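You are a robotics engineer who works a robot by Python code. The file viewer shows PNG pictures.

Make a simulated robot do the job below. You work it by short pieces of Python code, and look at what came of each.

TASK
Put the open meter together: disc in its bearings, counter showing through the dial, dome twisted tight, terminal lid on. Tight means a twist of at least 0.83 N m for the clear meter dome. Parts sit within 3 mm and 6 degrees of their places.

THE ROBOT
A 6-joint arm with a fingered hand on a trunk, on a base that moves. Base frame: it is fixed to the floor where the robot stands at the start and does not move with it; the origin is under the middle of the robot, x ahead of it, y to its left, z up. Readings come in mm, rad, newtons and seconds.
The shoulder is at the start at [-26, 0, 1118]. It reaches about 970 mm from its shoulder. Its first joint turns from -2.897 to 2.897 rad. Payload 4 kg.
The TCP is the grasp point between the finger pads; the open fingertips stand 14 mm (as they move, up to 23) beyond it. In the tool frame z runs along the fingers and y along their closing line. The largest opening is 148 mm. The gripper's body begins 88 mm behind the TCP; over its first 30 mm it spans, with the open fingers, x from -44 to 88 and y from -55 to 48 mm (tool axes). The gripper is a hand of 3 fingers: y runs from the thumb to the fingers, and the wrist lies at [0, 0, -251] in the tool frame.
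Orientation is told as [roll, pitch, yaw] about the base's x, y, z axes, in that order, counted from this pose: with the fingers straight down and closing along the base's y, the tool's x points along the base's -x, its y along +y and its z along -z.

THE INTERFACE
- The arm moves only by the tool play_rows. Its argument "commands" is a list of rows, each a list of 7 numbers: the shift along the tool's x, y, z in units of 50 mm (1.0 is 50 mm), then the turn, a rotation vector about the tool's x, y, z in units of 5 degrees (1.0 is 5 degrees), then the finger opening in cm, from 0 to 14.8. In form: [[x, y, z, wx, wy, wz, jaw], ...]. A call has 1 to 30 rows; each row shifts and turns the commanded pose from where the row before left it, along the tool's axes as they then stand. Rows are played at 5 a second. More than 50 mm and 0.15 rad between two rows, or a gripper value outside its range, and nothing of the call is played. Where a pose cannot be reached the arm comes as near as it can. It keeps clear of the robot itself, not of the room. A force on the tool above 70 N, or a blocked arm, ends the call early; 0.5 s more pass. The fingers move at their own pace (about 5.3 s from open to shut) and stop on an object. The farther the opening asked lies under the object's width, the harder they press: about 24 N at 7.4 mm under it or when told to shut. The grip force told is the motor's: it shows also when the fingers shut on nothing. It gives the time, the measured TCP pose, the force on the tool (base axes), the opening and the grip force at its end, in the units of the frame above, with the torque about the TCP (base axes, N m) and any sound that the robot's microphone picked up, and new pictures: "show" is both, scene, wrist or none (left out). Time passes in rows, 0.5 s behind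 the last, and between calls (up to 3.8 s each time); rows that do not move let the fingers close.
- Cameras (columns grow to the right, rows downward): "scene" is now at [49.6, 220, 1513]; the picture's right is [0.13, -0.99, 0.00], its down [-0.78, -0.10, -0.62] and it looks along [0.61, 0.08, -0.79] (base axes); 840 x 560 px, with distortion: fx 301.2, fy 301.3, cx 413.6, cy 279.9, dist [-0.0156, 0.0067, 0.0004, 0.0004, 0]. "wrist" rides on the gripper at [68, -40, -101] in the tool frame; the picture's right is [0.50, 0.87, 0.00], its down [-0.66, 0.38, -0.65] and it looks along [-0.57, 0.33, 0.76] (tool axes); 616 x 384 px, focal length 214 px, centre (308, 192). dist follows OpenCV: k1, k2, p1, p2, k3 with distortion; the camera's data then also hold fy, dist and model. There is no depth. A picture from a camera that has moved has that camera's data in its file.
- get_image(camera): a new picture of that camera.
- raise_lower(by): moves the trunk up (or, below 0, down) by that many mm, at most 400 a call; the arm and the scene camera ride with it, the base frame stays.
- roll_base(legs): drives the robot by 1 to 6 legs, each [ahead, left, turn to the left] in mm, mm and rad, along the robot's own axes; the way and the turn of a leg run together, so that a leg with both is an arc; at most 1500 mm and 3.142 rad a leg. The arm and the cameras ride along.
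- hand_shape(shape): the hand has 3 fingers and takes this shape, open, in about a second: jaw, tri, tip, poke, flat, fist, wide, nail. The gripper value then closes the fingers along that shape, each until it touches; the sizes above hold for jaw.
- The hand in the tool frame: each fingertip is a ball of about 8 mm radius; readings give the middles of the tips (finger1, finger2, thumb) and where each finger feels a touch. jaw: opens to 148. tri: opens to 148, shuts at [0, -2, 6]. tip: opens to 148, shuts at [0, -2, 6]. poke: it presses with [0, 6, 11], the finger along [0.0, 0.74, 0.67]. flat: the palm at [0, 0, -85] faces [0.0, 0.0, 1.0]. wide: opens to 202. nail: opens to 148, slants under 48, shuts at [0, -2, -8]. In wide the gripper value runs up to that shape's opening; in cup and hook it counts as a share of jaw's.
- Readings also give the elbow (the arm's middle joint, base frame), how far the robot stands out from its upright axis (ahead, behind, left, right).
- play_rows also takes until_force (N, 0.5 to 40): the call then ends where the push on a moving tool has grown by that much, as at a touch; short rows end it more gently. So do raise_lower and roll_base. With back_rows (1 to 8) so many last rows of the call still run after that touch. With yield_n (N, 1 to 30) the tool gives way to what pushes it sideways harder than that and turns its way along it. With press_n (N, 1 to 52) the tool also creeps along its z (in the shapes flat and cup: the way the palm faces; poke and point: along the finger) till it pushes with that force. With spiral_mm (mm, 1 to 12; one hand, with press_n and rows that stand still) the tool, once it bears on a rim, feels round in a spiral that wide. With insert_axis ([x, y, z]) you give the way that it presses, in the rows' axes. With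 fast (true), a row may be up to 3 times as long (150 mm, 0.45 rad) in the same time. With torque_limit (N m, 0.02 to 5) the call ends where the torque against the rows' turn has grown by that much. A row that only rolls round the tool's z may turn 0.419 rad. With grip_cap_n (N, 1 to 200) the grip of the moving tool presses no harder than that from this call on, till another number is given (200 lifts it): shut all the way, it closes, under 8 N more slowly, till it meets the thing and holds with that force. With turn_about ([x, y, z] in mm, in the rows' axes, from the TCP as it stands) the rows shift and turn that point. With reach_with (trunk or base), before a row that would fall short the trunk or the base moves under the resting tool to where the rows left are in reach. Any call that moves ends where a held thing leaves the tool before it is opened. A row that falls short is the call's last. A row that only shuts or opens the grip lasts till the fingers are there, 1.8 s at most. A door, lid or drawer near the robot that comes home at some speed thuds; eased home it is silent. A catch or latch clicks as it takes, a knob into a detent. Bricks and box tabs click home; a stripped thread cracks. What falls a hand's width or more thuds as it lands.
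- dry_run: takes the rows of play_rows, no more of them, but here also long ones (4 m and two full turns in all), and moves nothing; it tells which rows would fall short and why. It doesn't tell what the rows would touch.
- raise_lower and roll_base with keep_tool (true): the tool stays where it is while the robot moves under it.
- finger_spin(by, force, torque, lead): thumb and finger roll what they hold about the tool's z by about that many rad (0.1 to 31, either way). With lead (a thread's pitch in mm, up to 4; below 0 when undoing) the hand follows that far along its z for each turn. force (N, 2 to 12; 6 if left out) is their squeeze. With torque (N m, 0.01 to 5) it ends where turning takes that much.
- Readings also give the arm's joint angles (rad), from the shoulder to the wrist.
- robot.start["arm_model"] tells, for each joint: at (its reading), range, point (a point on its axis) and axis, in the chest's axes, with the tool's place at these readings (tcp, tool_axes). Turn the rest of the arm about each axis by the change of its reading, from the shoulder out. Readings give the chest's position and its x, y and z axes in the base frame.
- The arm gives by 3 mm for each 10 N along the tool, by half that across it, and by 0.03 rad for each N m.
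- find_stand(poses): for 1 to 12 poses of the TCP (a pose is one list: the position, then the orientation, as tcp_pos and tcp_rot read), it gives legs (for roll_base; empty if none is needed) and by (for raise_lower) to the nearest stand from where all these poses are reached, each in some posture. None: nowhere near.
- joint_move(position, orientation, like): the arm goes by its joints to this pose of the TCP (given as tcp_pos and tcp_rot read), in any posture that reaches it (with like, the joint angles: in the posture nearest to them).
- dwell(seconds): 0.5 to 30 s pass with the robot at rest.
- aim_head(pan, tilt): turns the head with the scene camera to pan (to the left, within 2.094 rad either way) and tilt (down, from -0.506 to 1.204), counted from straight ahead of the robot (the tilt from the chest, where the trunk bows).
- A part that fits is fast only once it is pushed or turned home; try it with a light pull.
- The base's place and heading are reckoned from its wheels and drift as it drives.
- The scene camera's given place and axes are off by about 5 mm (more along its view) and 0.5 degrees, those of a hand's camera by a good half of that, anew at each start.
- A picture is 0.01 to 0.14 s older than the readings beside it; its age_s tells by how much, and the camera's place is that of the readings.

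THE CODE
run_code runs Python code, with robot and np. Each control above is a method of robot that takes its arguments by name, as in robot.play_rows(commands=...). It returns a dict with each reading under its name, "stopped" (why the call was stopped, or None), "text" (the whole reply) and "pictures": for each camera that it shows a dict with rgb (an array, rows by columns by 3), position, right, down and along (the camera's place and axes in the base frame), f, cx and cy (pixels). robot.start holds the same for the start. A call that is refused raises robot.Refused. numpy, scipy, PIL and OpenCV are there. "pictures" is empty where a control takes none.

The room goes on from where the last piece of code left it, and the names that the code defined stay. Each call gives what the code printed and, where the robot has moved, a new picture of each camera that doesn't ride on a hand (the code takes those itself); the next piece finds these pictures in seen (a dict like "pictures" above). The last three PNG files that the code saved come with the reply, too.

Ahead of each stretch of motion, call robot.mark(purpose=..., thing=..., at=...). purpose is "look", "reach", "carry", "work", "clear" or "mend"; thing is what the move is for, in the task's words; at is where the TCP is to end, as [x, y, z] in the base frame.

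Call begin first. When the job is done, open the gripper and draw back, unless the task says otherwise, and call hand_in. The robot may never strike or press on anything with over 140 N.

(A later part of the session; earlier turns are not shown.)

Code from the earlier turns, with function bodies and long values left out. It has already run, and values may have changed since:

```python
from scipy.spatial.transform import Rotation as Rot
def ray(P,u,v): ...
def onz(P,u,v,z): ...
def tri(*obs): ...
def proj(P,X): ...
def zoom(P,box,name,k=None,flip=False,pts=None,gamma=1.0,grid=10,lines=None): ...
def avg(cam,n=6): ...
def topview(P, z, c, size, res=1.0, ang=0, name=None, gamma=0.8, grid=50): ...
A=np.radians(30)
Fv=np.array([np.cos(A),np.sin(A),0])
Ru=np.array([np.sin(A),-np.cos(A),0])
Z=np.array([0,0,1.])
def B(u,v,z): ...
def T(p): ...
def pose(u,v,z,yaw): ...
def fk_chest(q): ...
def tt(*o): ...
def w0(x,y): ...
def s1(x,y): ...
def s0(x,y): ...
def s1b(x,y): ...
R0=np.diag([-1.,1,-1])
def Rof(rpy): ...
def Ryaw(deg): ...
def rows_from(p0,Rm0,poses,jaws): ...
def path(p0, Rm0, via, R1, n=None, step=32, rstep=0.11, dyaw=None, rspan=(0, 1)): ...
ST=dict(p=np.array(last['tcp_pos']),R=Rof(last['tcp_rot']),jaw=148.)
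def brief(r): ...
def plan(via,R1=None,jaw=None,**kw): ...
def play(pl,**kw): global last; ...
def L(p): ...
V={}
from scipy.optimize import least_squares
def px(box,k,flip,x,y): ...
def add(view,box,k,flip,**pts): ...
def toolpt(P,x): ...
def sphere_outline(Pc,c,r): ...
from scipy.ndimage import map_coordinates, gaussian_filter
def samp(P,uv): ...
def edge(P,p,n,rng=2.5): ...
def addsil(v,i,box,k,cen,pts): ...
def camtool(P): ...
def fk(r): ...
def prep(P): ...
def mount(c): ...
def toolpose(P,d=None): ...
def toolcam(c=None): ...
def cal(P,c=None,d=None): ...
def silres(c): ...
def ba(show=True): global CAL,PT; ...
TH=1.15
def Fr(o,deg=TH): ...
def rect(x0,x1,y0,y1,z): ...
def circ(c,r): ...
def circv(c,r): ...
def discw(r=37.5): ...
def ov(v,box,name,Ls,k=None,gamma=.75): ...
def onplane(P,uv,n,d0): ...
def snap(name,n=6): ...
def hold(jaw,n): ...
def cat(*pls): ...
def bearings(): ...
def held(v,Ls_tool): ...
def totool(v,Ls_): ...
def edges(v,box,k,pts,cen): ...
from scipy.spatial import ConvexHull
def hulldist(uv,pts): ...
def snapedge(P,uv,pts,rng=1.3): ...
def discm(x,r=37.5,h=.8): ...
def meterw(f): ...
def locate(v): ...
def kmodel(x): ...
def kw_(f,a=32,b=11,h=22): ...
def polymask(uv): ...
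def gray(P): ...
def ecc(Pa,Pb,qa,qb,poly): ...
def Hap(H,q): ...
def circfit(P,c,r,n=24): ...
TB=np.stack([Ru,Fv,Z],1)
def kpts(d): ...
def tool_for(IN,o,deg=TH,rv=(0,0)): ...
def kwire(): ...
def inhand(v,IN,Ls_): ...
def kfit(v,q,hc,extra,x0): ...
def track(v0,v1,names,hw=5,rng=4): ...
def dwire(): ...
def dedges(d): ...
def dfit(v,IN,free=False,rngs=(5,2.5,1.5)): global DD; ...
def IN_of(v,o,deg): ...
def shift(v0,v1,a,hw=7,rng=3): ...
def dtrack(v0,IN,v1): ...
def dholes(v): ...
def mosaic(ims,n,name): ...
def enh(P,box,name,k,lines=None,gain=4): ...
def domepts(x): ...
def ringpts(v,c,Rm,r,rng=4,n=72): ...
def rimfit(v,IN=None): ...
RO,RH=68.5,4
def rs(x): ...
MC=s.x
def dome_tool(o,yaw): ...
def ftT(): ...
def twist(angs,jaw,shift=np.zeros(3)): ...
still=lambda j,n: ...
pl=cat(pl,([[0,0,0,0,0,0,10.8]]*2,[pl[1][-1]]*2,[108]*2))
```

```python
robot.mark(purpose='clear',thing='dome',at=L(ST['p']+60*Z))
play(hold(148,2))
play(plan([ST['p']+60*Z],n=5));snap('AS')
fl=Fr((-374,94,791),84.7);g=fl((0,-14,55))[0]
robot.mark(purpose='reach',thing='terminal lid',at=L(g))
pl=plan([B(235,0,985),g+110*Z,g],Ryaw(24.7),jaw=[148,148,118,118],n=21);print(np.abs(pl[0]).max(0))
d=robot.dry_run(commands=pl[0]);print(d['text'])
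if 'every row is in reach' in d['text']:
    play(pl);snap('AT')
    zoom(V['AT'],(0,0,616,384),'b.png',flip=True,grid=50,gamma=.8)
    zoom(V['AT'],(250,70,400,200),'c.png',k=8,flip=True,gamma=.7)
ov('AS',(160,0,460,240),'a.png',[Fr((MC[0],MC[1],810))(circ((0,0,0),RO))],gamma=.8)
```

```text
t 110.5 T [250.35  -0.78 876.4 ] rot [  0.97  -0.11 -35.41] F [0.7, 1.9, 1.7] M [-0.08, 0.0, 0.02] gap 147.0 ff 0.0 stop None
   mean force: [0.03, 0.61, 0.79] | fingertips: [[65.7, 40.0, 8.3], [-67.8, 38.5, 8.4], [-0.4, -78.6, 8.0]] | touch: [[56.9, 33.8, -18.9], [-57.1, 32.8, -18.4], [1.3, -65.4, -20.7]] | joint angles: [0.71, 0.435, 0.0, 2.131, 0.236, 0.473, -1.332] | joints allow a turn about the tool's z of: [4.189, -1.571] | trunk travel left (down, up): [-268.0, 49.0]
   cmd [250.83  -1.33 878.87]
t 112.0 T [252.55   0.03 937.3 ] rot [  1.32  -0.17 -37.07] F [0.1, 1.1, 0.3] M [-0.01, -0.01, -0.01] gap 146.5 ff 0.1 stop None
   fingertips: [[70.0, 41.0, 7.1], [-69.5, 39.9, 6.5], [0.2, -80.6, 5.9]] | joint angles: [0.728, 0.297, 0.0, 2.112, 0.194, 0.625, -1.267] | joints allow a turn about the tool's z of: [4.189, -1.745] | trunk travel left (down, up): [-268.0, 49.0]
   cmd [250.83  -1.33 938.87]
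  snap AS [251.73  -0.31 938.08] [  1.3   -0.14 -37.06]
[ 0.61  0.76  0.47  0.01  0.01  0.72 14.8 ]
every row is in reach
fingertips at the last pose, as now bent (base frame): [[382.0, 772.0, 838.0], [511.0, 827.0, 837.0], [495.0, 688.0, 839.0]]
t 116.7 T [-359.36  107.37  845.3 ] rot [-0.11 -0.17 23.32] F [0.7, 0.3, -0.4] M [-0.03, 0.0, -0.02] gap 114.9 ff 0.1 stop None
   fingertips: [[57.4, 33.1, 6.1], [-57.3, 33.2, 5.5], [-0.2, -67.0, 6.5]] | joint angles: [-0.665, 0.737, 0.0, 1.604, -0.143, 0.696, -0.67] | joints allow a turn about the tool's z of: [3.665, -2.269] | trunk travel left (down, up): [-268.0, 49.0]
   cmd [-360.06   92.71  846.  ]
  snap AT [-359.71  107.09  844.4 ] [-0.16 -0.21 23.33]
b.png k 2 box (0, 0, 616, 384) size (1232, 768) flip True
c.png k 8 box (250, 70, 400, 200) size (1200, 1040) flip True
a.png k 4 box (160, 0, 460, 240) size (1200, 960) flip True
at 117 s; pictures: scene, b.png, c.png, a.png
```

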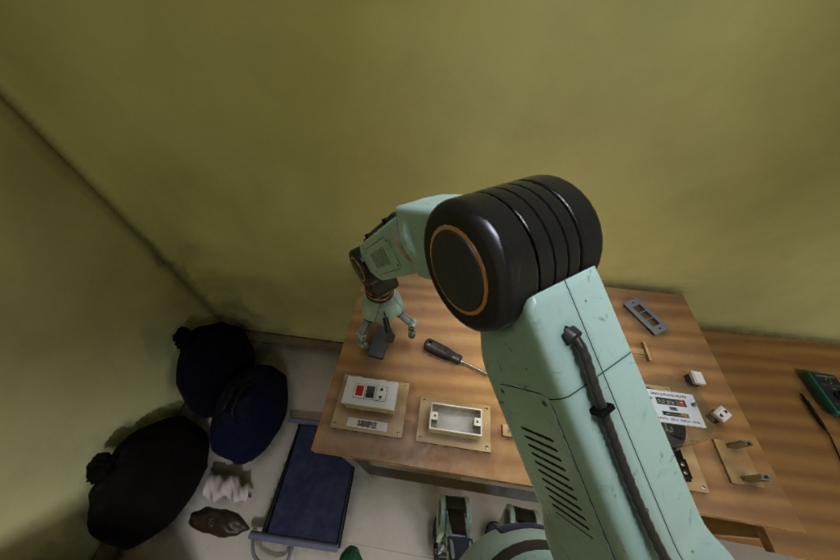

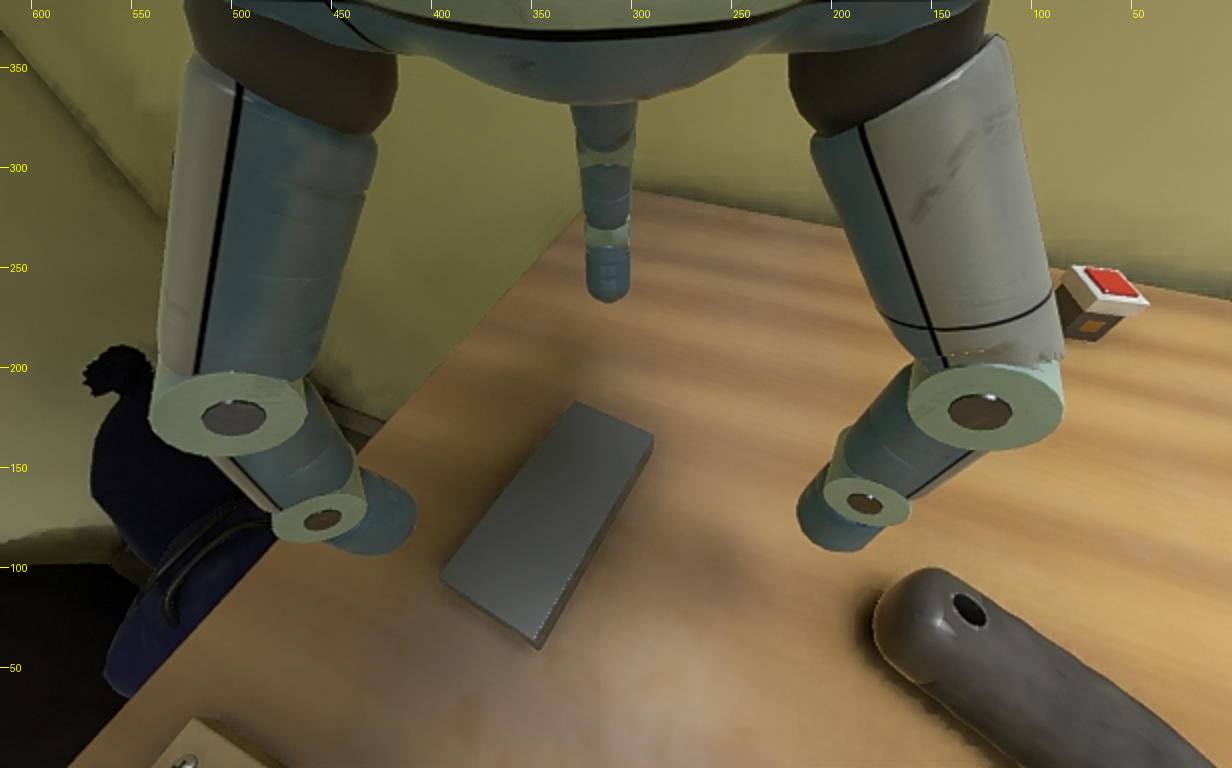

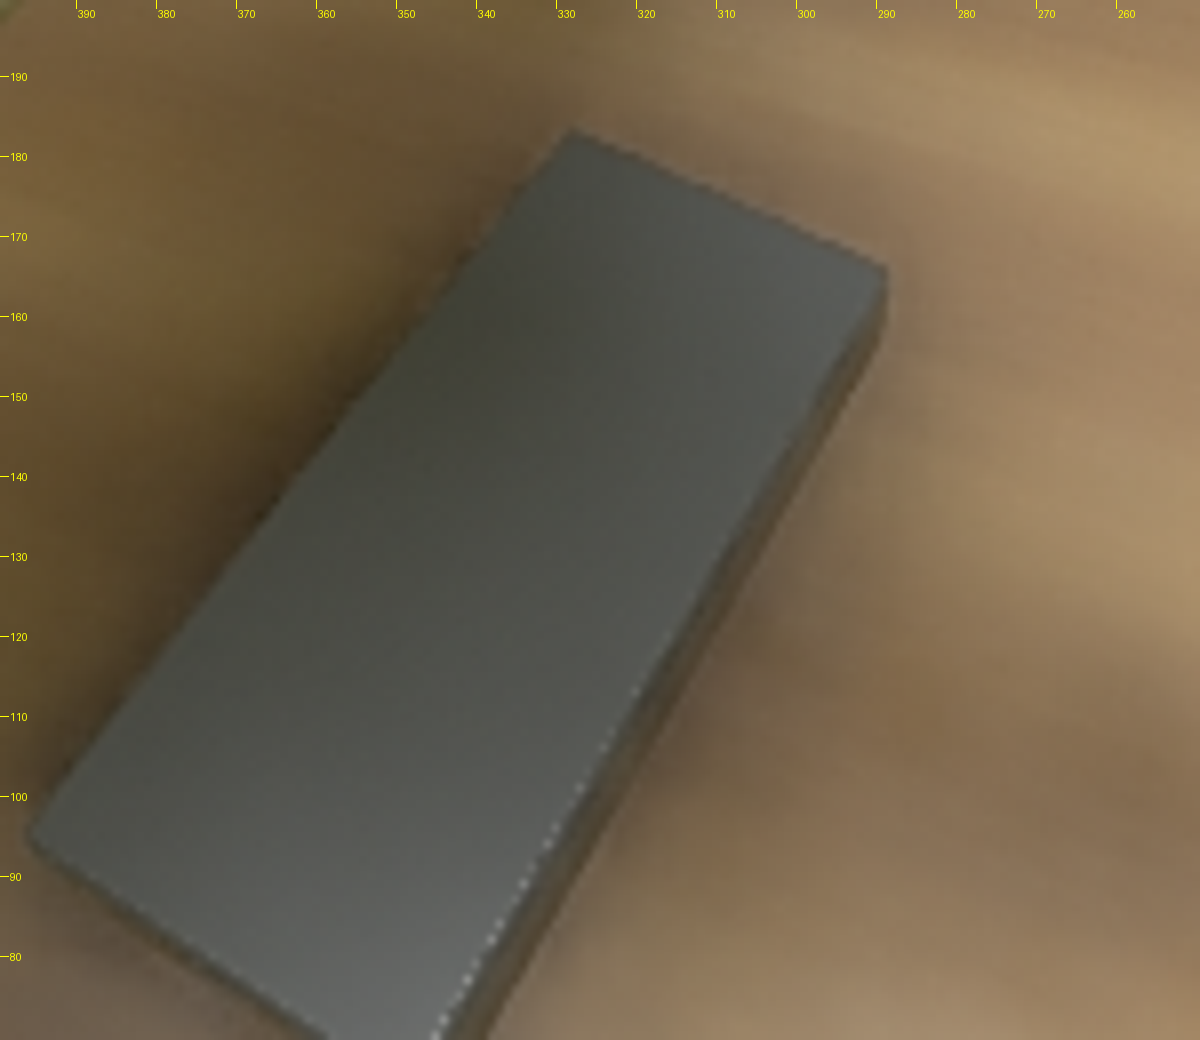

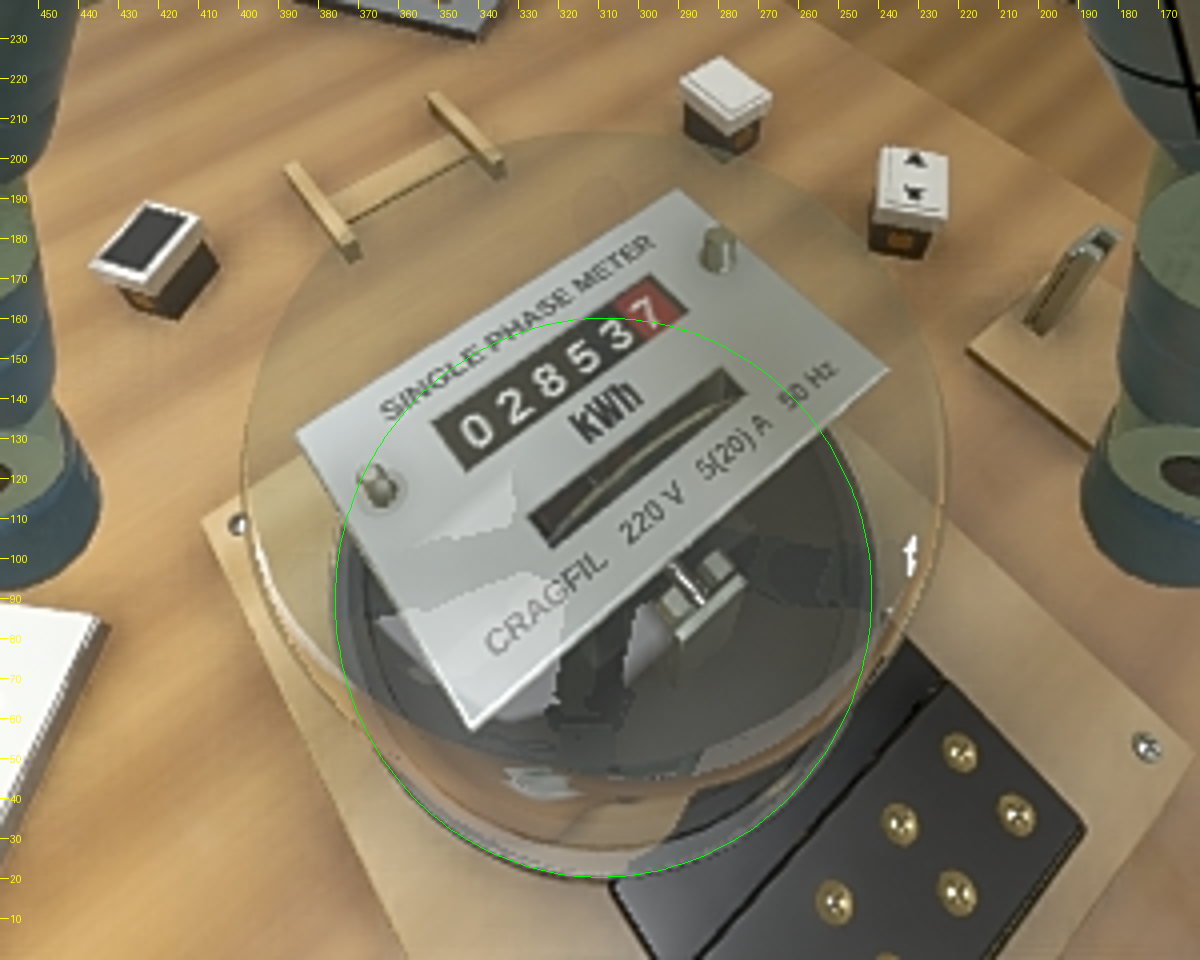

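```python
ST['p']=V['AT']['p0'];ST['R']=V['AT']['R0']
bT=(250,70,400,200)
add('AT',bT,8,True,lBL=(571,127),lBR=(890,268),lFL=(22,831));add('AT',(0,0,616,384),2,True,lFR=(536,642),scrH=(969,610),red=(1112,281))
ba(('l','scr','red'))
def boxm(x):
    u,v,th,a,b,h=x;f=Fr((u,v,780.3),th);return np.vstack([f(rect(-a,a,-b,b,0)),f(rect(-a,a,-b,b,h))])
def silpts(v,X,rng=3,step=3,sgn=1):
    P=V[v];uv=proj(cal(P),X);H=ConvexHull(uv);c=uv[H.vertices];E=[]
    for p,q in zip(c,np.roll(c,-1,0)):
        l=np.linalg.norm(q-p);n=np.array([(q-p)[1],-(q-p)[0]])/l
        for t in np.arange(2.5,l-2,step):
            m=p+(q-p)*t/l
            if not(3<m[0]<612 and 3<m[1]<380): continue
            ts=np.arange(-rng,rng+.01,.1);a=samp(P,m+ts[:,None]*n);g=np.gradient(gaussian_filter(a[:,0],4,mode='nearest'));E.append(m+ts[np.argmax(g*sgn)]*n)
    return np.array(E)
x=np.array([-374,94,84.7,43,20,11.])
for rng in(5,2.5):
    EE={v:silpts(v,boxm(x),rng if v in('AT','K') else 2) for v in('AT','W1','S')}
    s=least_squares(lambda x:np.concatenate([hulldist(proj(cal(V[v]),boxm(x)),EE[v])*(1 if v=='AT' else .5) for v in EE]),x,loss='cauchy',f_scale=.5);x=s.x;print(x,np.median(abs(s.fun)))
LX=x;m=boxm(x);ov('AT',(270,50,410,195),'a.png',[m[:5],m[5:]],k=7)
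```

```text
A [ 0.17 -0.01  0.3   0.09  0.04 -0.03] [170.94  -9.73 991.53]
B [-0.26 -0.52 -0.24  0.01  0.01 -0.05] [265.43 -20.57 961.24]
K [-0.04  0.12 -0.11 -0.01 -0.04 -0.03] [-348.03  260.69  849.17]
O [ 0.2  -0.08  0.02 -0.03 -0.02  0.01] [249.42  15.63 916.44]
P [ 0.06  0.15  0.06 -0.01  0.    0.  ] [250.63  17.51 912.42]
Q [ 0.09  0.09 -0.01  0.   -0.   -0.02] [250.78  14.76 912.55]
R [-0.57 -0.13 -0.3  -0.    0.01  0.01] [250.61  15.3  903.2 ]
T [-0.59 -0.05 -0.2   0.01  0.    0.  ] [250.59  15.3  903.4 ]
U [ 0.43 -0.04  0.24 -0.    0.01  0.02] [233.18  89.42 938.07]
AA [-0.19 -0.04 -0.19  0.01 -0.01 -0.04] [253.32 -22.97 900.58]
AB [ 0.29  0.41  0.01  0.01 -0.   -0.02] [252.77 -24.78 896.62]
AC [ 0.36 -0.31  0.13  0.    0.    0.01] [252.58 -24.51 882.98]
AD [ 0.33 -0.17 -0.23  0.   -0.01  0.01] [252.73 -25.16 896.36]
AJ [ 0.24  0.22 -0.28 -0.   -0.02 -0.  ] [250.02  -0.57 970.86]
C [ 0.24  0.09  0.83  0.01 -0.02  0.03] [410.8  -54.94 905.41]
G [-0.1   0.31 -0.36  0.01  0.02  0.02] [250.33 -12.36 911.42]
H [-0.17  0.18  0.12 -0.   -0.   -0.  ] [249.59 -10.34 892.7 ]
V [ 0.05  0.5   0.21 -0.02 -0.    0.01] [190.4  280.4  841.39]
AK [-0.12  0.2   0.1   0.    0.   -0.01] [251.27  -1.61 886.95]
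AL [-0.11 -0.78 -0.04 -0.01 -0.   -0.  ] [249.72  -0.02 878.4 ]
AM [-1.07 -0.61  0.19 -0.01  0.01 -0.01] [249.5    0.07 878.16]
W1 [ 0.37  0.46  0.72  0.02 -0.04  0.01] [-240.16   25.16 1091.61]
W [-0.44  0.59  0.01  0.01  0.01  0.  ] [194.43 292.11 801.78]
L [ 0.03 -0.29 -0.33 -0.01  0.    0.01] [-345.1   259.59  804.22]
AT [ 0.28 -0.68 -0.27 -0.02  0.02  0.04] [-358.98  106.99  844.14]
F [-0.08  0.08 -0.17 -0.    0.01  0.01] [420.72 -61.08 871.21]
D [ 0.08  0.03  0.1   0.01 -0.01 -0.01] [421.58 -62.29 856.54]
cal [-2.45 -0.89 -0.3   0.11 -0.19  0.37  1.1  -0.91  8.16 -0.1  -0.37 -0.74 -0.48 -0.06] 
sd  [0.2  0.45 0.62 0.07 0.05 0.04 1.59 1.42 1.28 0.1  0.11 0.06 0.37 0.26] rms px 0.1959504922473485 sil 0.6677366528270137
gE [348.18 226.23 788.7 ] {'A': 1.2, 'B': 0.8, 'S': 0.6, 'C': 1.3, 'V': 0.3}
red [-158.14  310.17  810.17] {'S': 0.3, 'W1': 0.2, 'A': 0.4, 'K': 0.1, 'AT': 0.2}
scrH [-244.8   102.16  811.32] {'S': 0.3, 'W1': 0.3, 'K': 0.3, 'AT': 0.3}
scrT [-65.48  39.8  785.26] {'S': 0.6, 'W1': 0.3, 'A': 0.5, 'K': 0.5}
lBL [-389.46  138.52  793.63] {'S': 0.2, 'W1': 0.1, 'AT': 0.1}
lBR [-349.97  134.69  793.44] {'S': 0.3, 'W1': 0.4, 'K': 0.2, 'AT': 0.2}
lFR [-357.63   48.63  793.68] {'S': 0.3, 'W1': 0.4, 'AT': 0.1}
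lFL [-397.64   52.49  793.97] {'S': 0.5, 'W1': 0.0, 'AT': 0.1}
[-374.13   93.23   84.44   43.29   20.52   14.  ] 0.1358947444819023
[-374.16   93.22   84.41   43.27   20.56   13.94] 0.15478656999292184
a.png k 7 box (270, 50, 410, 195) size (980, 1015) flip True
at 117 s; pictures: a.png
```

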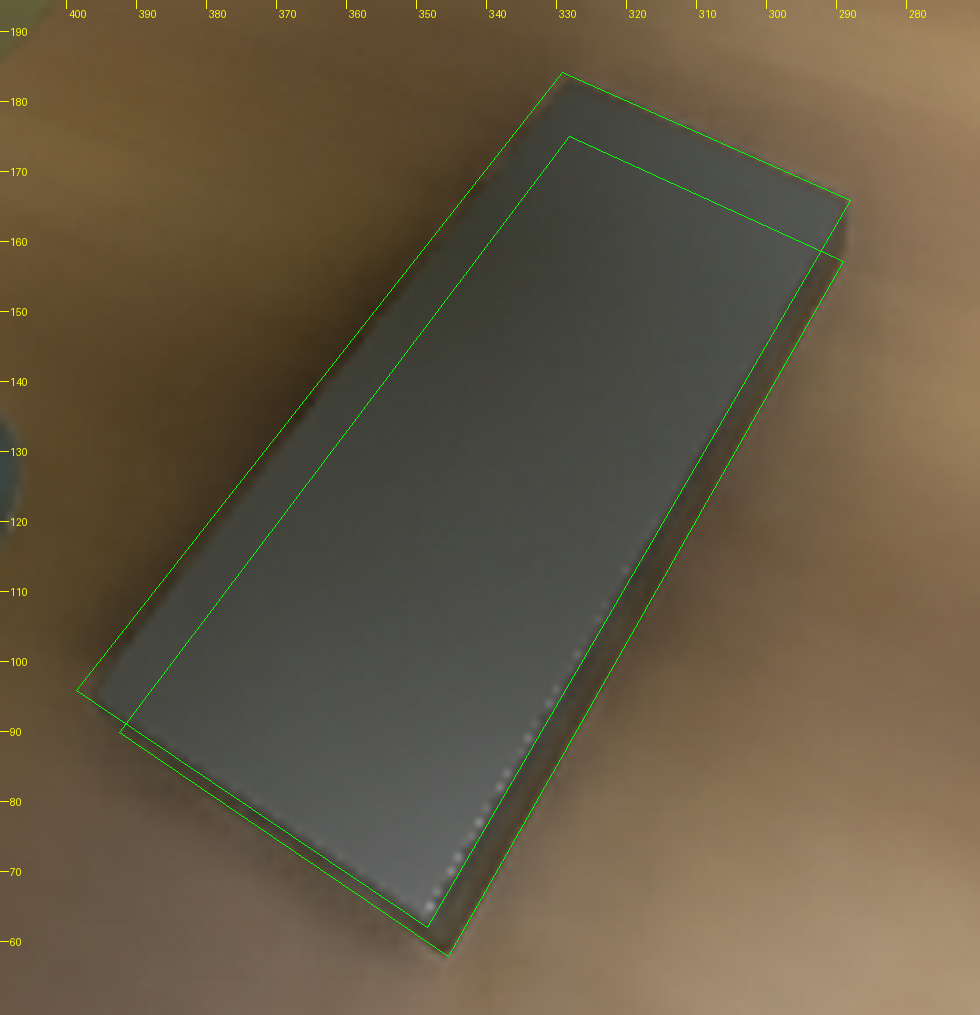

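```python
fl=Fr((-373.7,93.4,780.3),84.7);g=fl((0,-16,15.7))[0]
robot.mark(purpose='reach',thing='terminal lid',at=L(g))
play(plan([g+22*Z,g],Ryaw(24.7),jaw=112,n=7),until_force=5);snap('AU')
def lwire(): return [rect(-43,43,-20,20,13),rect(-43,43,-20,20,0)]
ov('AU',(160,40,480,270),'a.png',[fl(l) for l in lwire()]+[circ(c,8) for c in toolpt(V['AU'],V['AU']['tips'])],gamma=.7)
Rl=TB@Rot.from_rotvec(np.radians([0,0,84.7])).as_matrix();print((held('AU',[V['AU']['tips']])[0]-fl((0,0,0)))@Rl)
```

```text
t 119.3 T [-357.49   88.62  796.5 ] rot [ 0.06  0.34 24.81] F [0.8, 0.3, 0.3] M [0.02, 0.03, 0.0] gap 108.6 ff 0.0 stop None
   fingertips: [[55.2, 31.8, 5.8], [-55.7, 32.0, 5.7], [-0.6, -64.1, 5.5]] | joint angles: [-0.67, 0.805, 0.0, 1.651, -0.147, 0.585, -0.681] | joints allow a turn about the tool's z of: [3.665, -2.269] | trunk travel left (down, up): [-268.0, 49.0]
   cmd [-357.77   91.92  796.  ]
  snap AU [-356.85   89.03  795.99] [ 0.13  0.35 24.82]
a.png k 4 box (160, 40, 480, 270) size (1280, 920) flip True
[[-58.1   14.51  10.3 ]
 [ 52.8   14.95   9.72]
 [ -2.09 -81.27  10.04]]
at 119 s; pictures: scene, a.png
```

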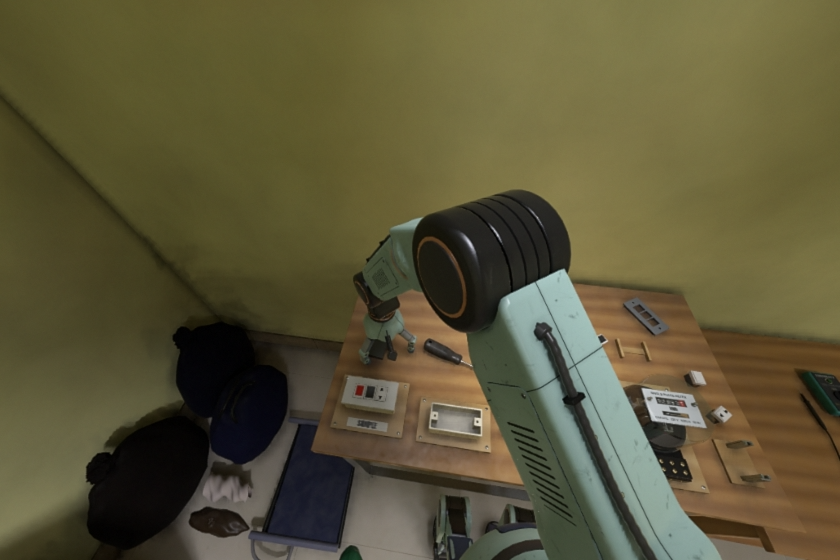

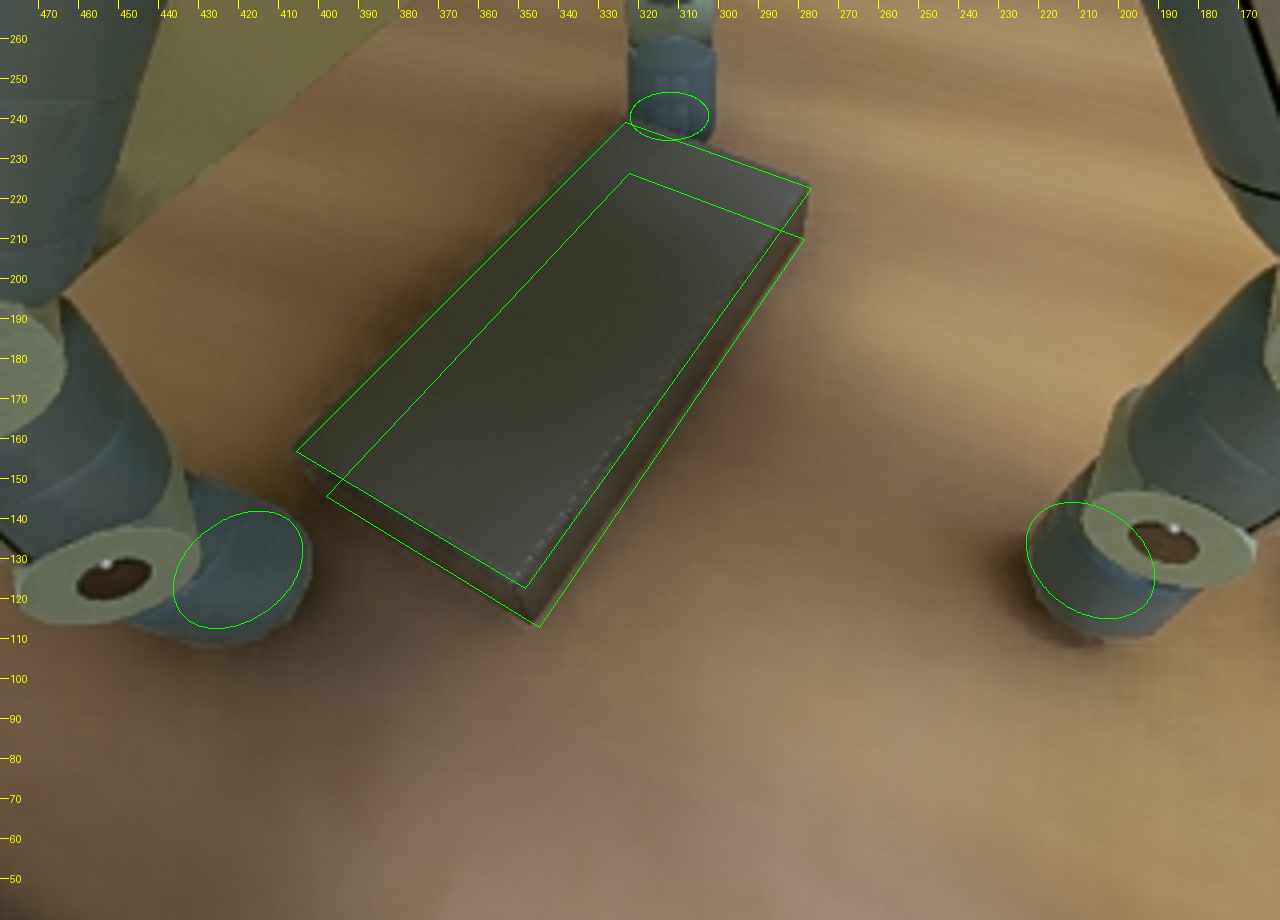

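```python
ST['p']=V['AU']['p0'];ST['R']=V['AU']['R0']
pl=plan([ST['p']+Rl@np.array([3,1,-.6])],Ryaw(24.7),jaw=104,n=2)
pl=cat(pl,([[0,0,0,0,0,0,8.4]]*3,[pl[1][-1]]*3,[84]*3))
play(pl,grip_cap_n=12);snap('AV')
ov('AV',(160,40,480,270),'a.png',[fl(l) for l in lwire()],gamma=.7)
print((held('AV',[V['AV']['tips']])[0]-fl((0,0,0)))@Rl)
```

```text
t 122.9 T [-356.46   92.99  796.2 ] rot [-0.29 -0.17 24.92] F [-0.6, -0.1, -0.1] M [0.0, -0.03, -0.05] gap 89.6 ff 0.0 stop None
   mean force: [0.14, 0.06, -0.39] | fingertips: [[48.6, 26.0, 6.1], [-49.1, 26.6, 6.3], [-0.3, -50.1, 6.8]] | touch: [[43.9, 27.5, 6.0], [-44.4, 27.5, 6.4], -] | joint angles: [-0.672, 0.81, 0.0, 1.641, -0.168, 0.588, -0.661] | joints allow a turn about the tool's z of: [3.665, -2.269] | trunk travel left (down, up): [-268.0, 49.0]
   cmd [-357.57   92.11  795.39]
  snap AV [-356.98   92.91  795.69] [-0.31 -0.18 24.88]
a.png k 4 box (160, 40, 480, 270) size (1280, 920) flip True
[[-47.6    9.12   8.99]
 [ 50.1   10.02   9.1 ]
 [  1.53 -66.83   8.86]]
at 123 s; pictures: scene, a.png
```

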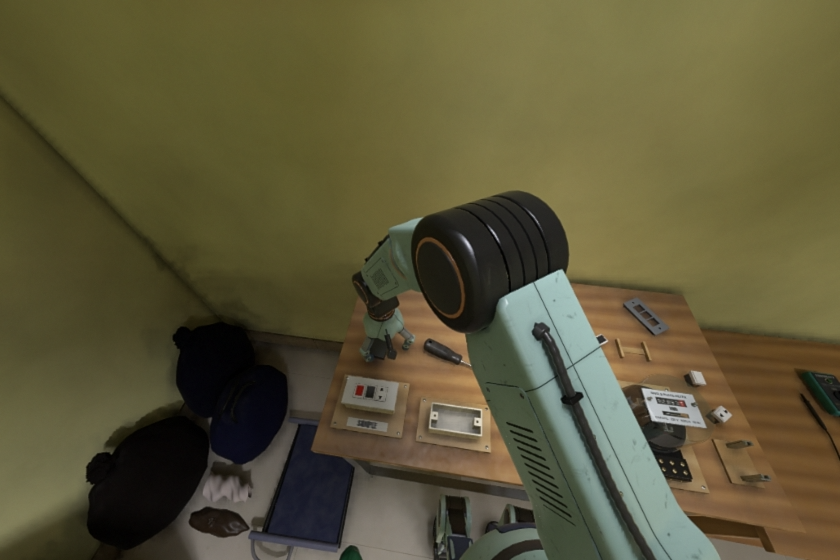

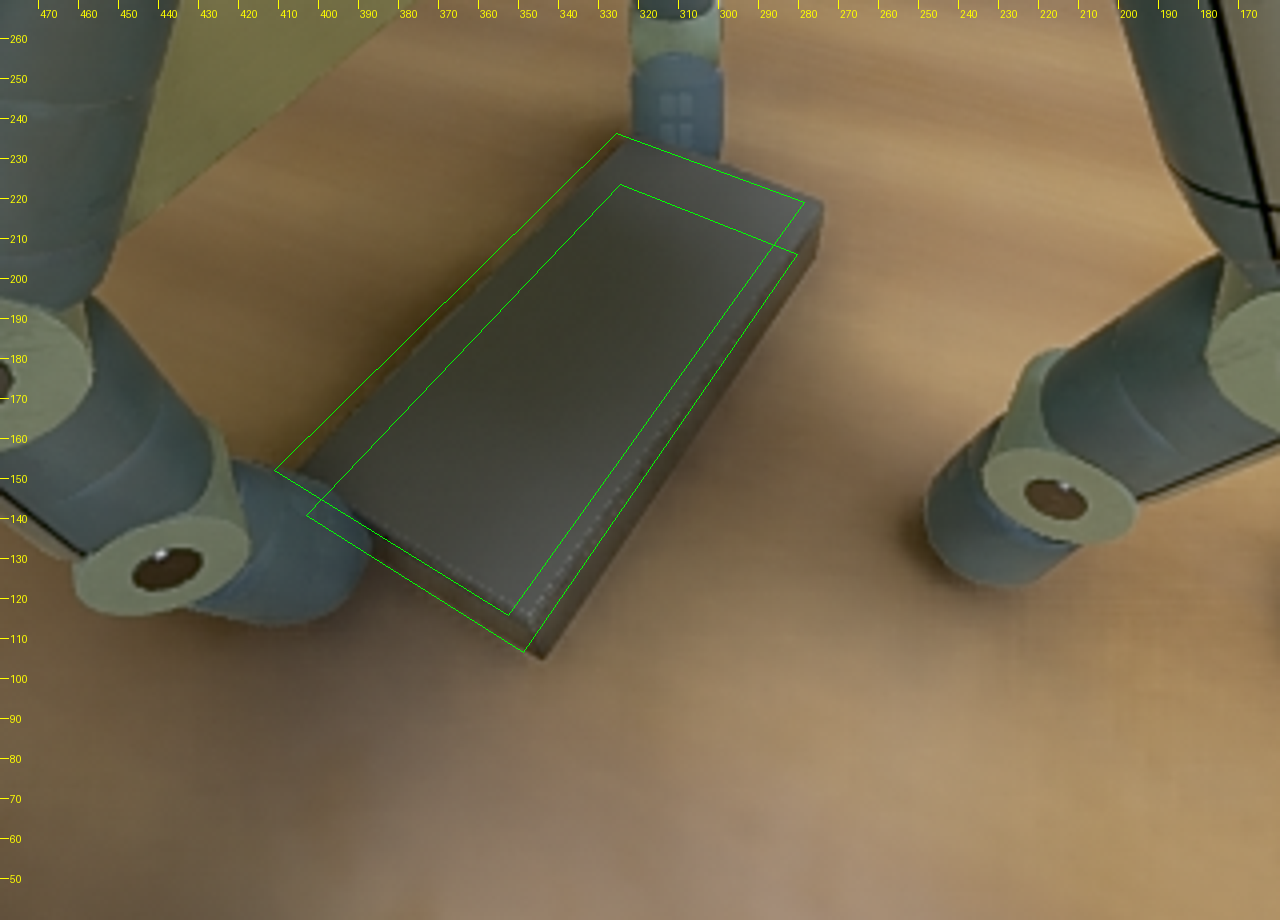

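```python
play(hold(72,1));snap('AW')
ov('AW',(160,40,480,270),'a.png',[fl(l) for l in lwire()],gamma=.7)
```

```text
t 124.4 T [-356.46   92.99  796.2 ] rot [-0.29 -0.17 24.92] F [0.2, -0.1, -0.2] M [-0.01, 0.03, 0.04] gap 75.0 ff 10.4 stop None
   mean force: [0.09, 0.07, -0.27] | fingertips: [[49.2, 21.1, 4.8], [-48.7, 21.9, 5.9], [0.6, -35.5, 4.3]] | touch: [[44.1, 21.9, 6.8], [-44.6, 21.6, 5.4], -] | joint angles: [-0.672, 0.81, 0.0, 1.641, -0.168, 0.588, -0.661] | joints allow a turn about the tool's z of: [3.665, -2.269] | trunk travel left (down, up): [-268.0, 49.0]
   cmd [-357.57   92.11  795.39]
  snap AW [-356.98   92.91  795.72] [-0.31 -0.19 24.87]
a.png k 4 box (160, 40, 480, 270) size (1280, 920) flip True
at 124 s; pictures: scene, a.png
```

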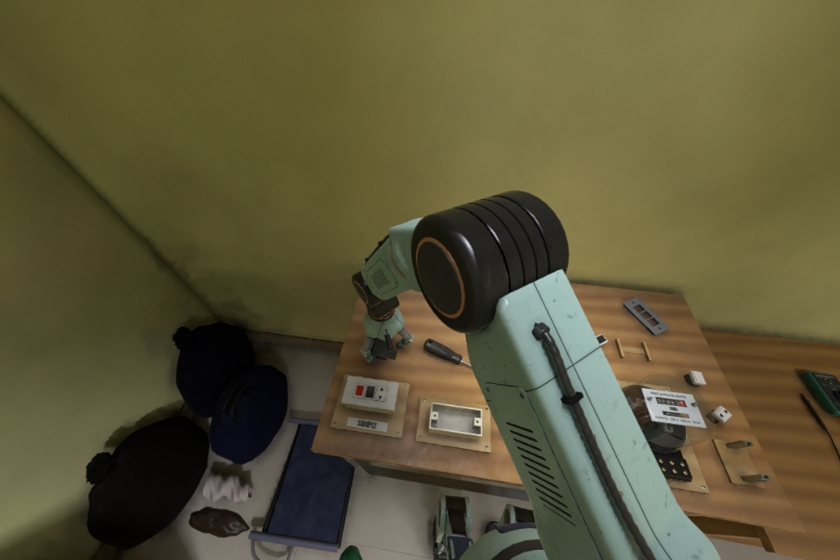

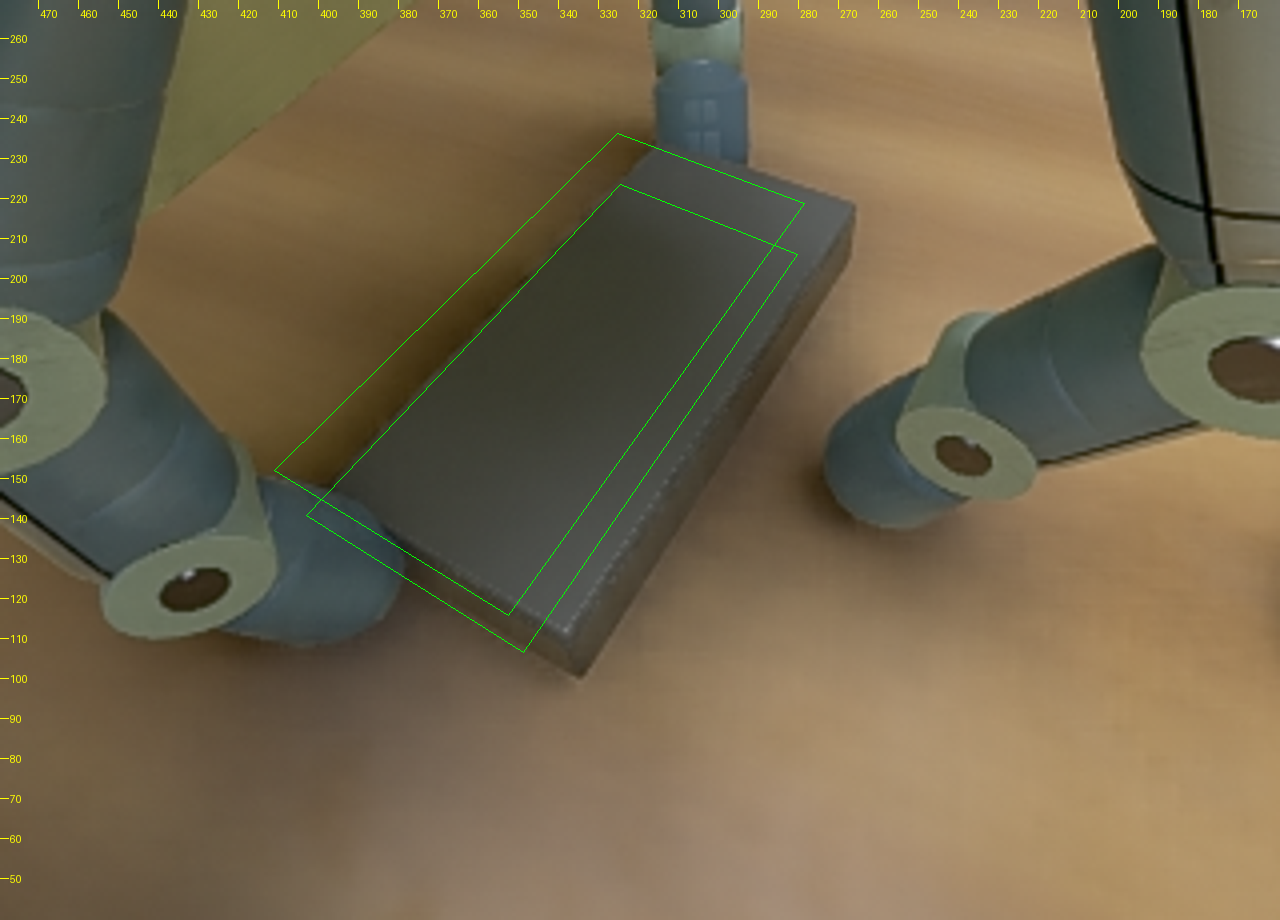

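```python
robot.mark(purpose='carry',thing='terminal lid',at=L(B(252,-102,824)))
play(plan([ST['p']+30*Z],n=4));snap('AX')
zoom(V['AX'],(250,85,420,245),'a.png',k=7,flip=True,gamma=.65)
zoom(V['AW'],(250,85,420,245),'b.png',k=7,flip=True,gamma=.65)
```

```text
t 125.7 T [-356.07   92.88  825.8 ] rot [-0.29 -0.17 24.92] F [-0.7, 0.2, 0.8] M [0.0, 0.01, -0.01] gap 75.0 ff 9.8 stop None
   fingertips: [[48.5, 20.6, 6.7], [-48.7, 21.9, 5.9], [-0.2, -34.3, 4.9]] | touch: [[43.5, 21.1, 6.4], [-43.8, 21.3, 5.5], -] | joint angles: [-0.675, 0.749, 0.0, 1.656, -0.157, 0.634, -0.67] | joints allow a turn about the tool's z of: [3.665, -2.269] | trunk travel left (down, up): [-268.0, 49.0]
   cmd [-357.57   92.11  825.39]
  snap AX [-356.23   92.92  825.44] [-0.26 -0.22 24.9 ]
a.png k 7 box (250, 85, 420, 245) size (1190, 1120) flip True
b.png k 7 box (250, 85, 420, 245) size (1190, 1120) flip True
at 126 s; pictures: scene, a.png, b.png
```

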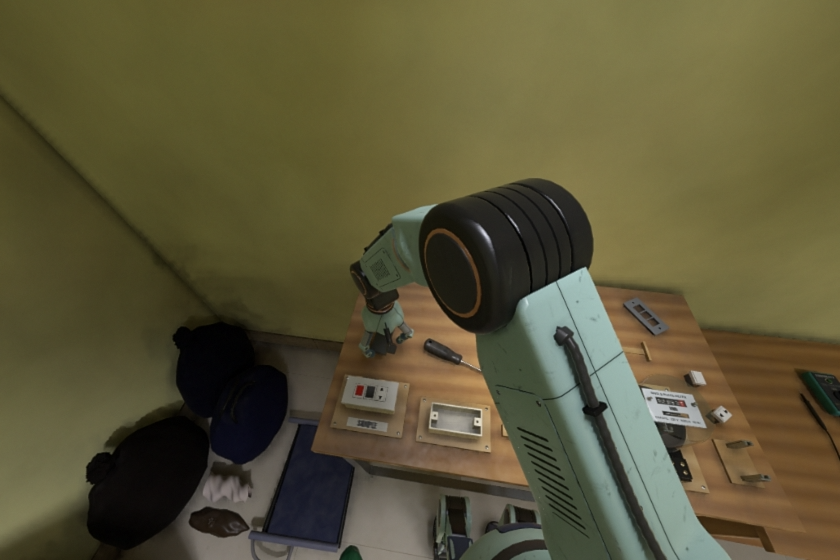

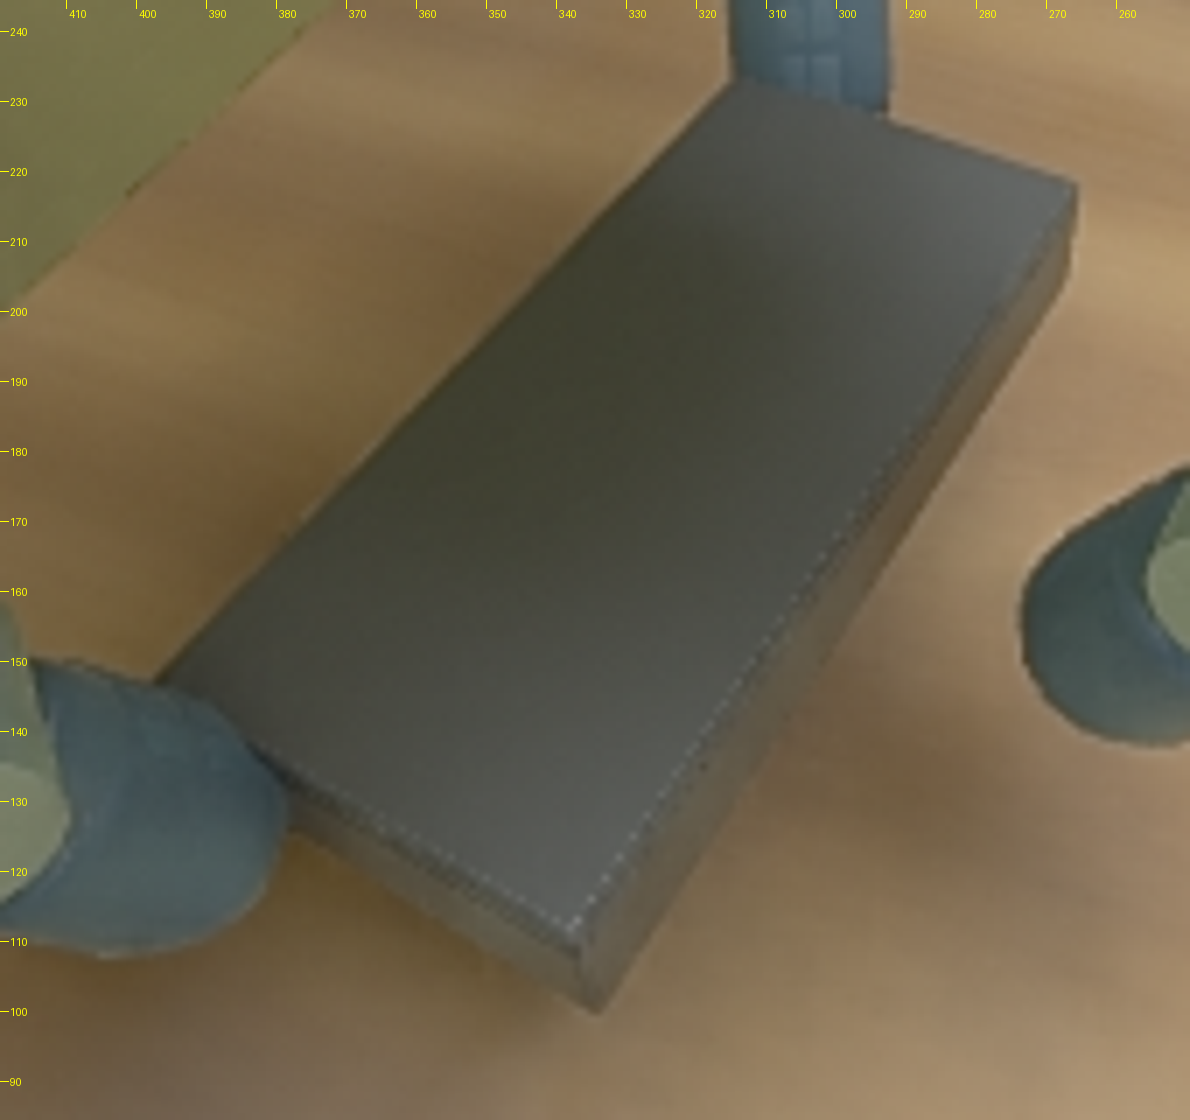

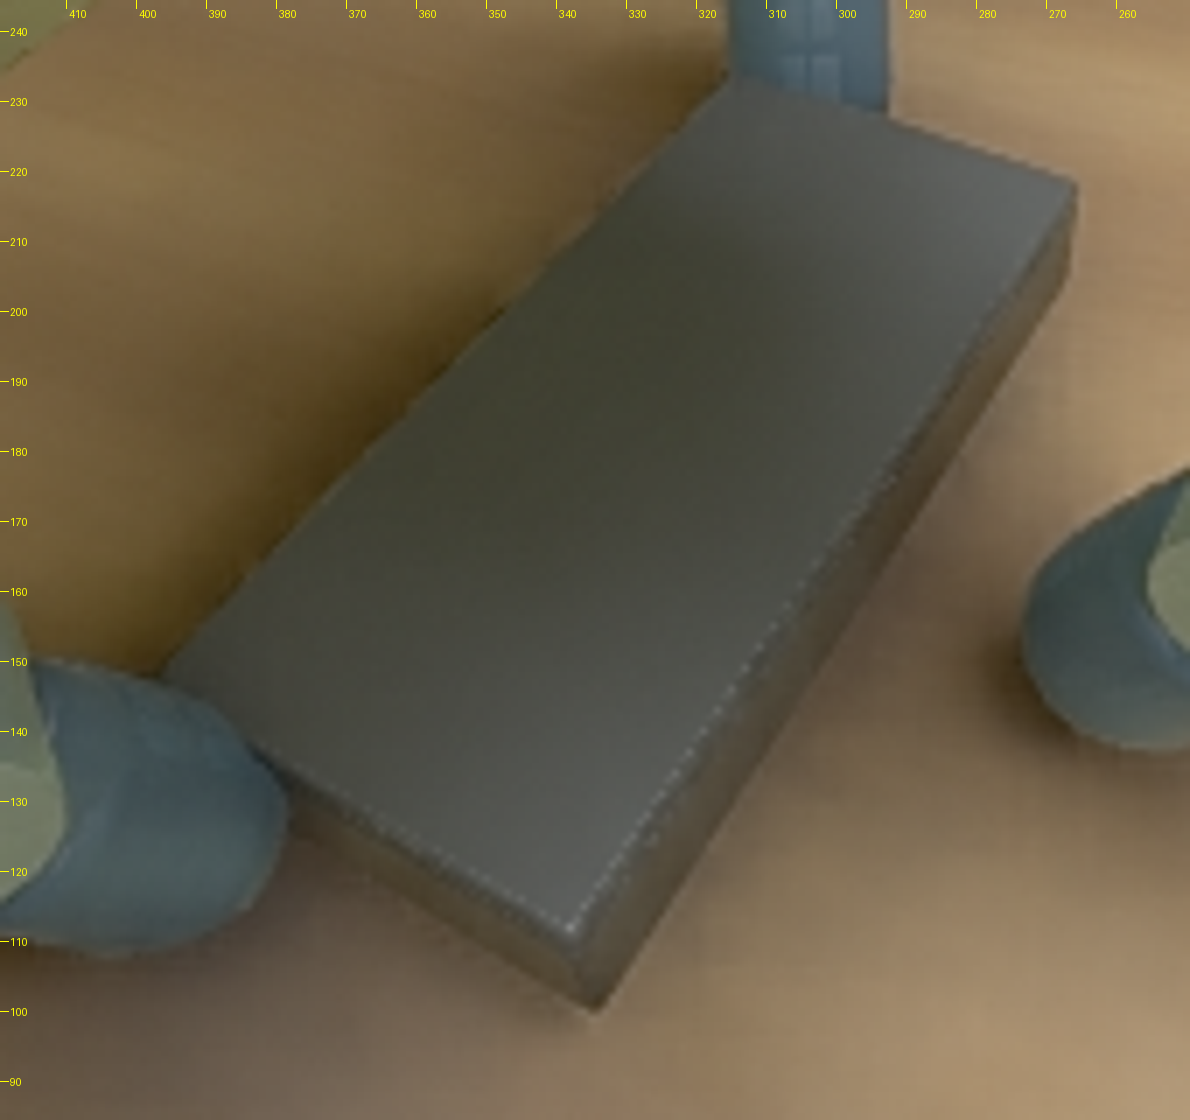

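```python
def lbox(a=43,b=20,h=13,c=.7): return np.vstack([rect(-a,a,-b,b,0),rect(-a,a,-b,b,h-c),rect(-a+c,a-c,-b+c,b-c,h)])
def lfit(v,IN,dims,flat=False,rngs=(6,2.5),corner=None):
    t0,Rm0=IN;Pc=toolcam()
    for rng in rngs:
        E=silpts(v,inhand(v,(t0,Rm0),[lbox(*dims)])[0],rng)
        cen=E.mean(0);out=samp(V[v],E+3*(E-cen)/np.linalg.norm(E-cen,axis=1)[:,None]);E=E[out[:,0]>out[:,2]+12]
        def rs(x):
            Rm=Rm0@Rot.from_rotvec(np.radians(x[3:6])).as_matrix();d=x[6:9]
            o=[hulldist(proj(Pc,t0+x[:3]+lbox(*d)@Rm.T),E),(x[2:5]*30 if flat else (d-dims)*30)]
            if corner is not None: o.append(2*(proj(Pc,t0+x[:3]+Rm@np.array([-d[0]+.35,-d[1]+.35,d[2]-.2]))[0]-corner))
            return np.concatenate(o)
        s=least_squares(rs,np.r_[np.zeros(6),dims],loss='soft_l1',f_scale=.4);t0=t0+s.x[:3];Rm0=Rm0@Rot.from_rotvec(np.radians(s.x[3:6])).as_matrix()
    print(v,len(E),'mad',round(np.median(abs(s.fun)),2),t0,np.degrees(Rot.from_matrix(R0@Rm0).as_rotvec()),s.x[6:]);return (t0,Rm0),s.x[6:]
_,d1=lfit('AU',IN_of('AU',(-373.7,93.4,780.3),84.7),np.array([43,20,13.]),True,corner=px((160,40,480,270),4,True,518,581))
cX=px((250,85,420,245),7,True,571,929)
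I0=IN_of('AW',T(fl((1,-7.5,0))[0]),84.7)
I1,d2=lfit('AX',I0,np.array([43,20,13.]),True,corner=cX)
LIN,_=lfit('AX',I1,d1,corner=cX);LIN,_=lfit('AX',I1,np.array([43,20,13.]),corner=cX)
ov('AX',(250,85,420,245),'a.png',inhand('AX',LIN,lwire()),k=6)
```

```text
AU 111 mad 0.13 [-3.06 17.86 15.71] [-0.13 -0.36 -0.22] [43.57 19.97 14.5 ]
AX 105 mad 0.11 [-3.02  8.4  15.37] [ 0.31  0.19 -0.44] [44.   20.79 12.37]
AX 110 mad 0.12 [-0.24  7.12 14.42] [-2.2   0.75 -0.27] [43.57 19.98 14.5 ]
AX 107 mad 0.1 [-1.45  7.12 13.04] [ 1.    0.62 -0.28] [43. 20. 13.]
a.png k 6 box (250, 85, 420, 245) size (1020, 960) flip True
at 126 s; pictures: a.png
```

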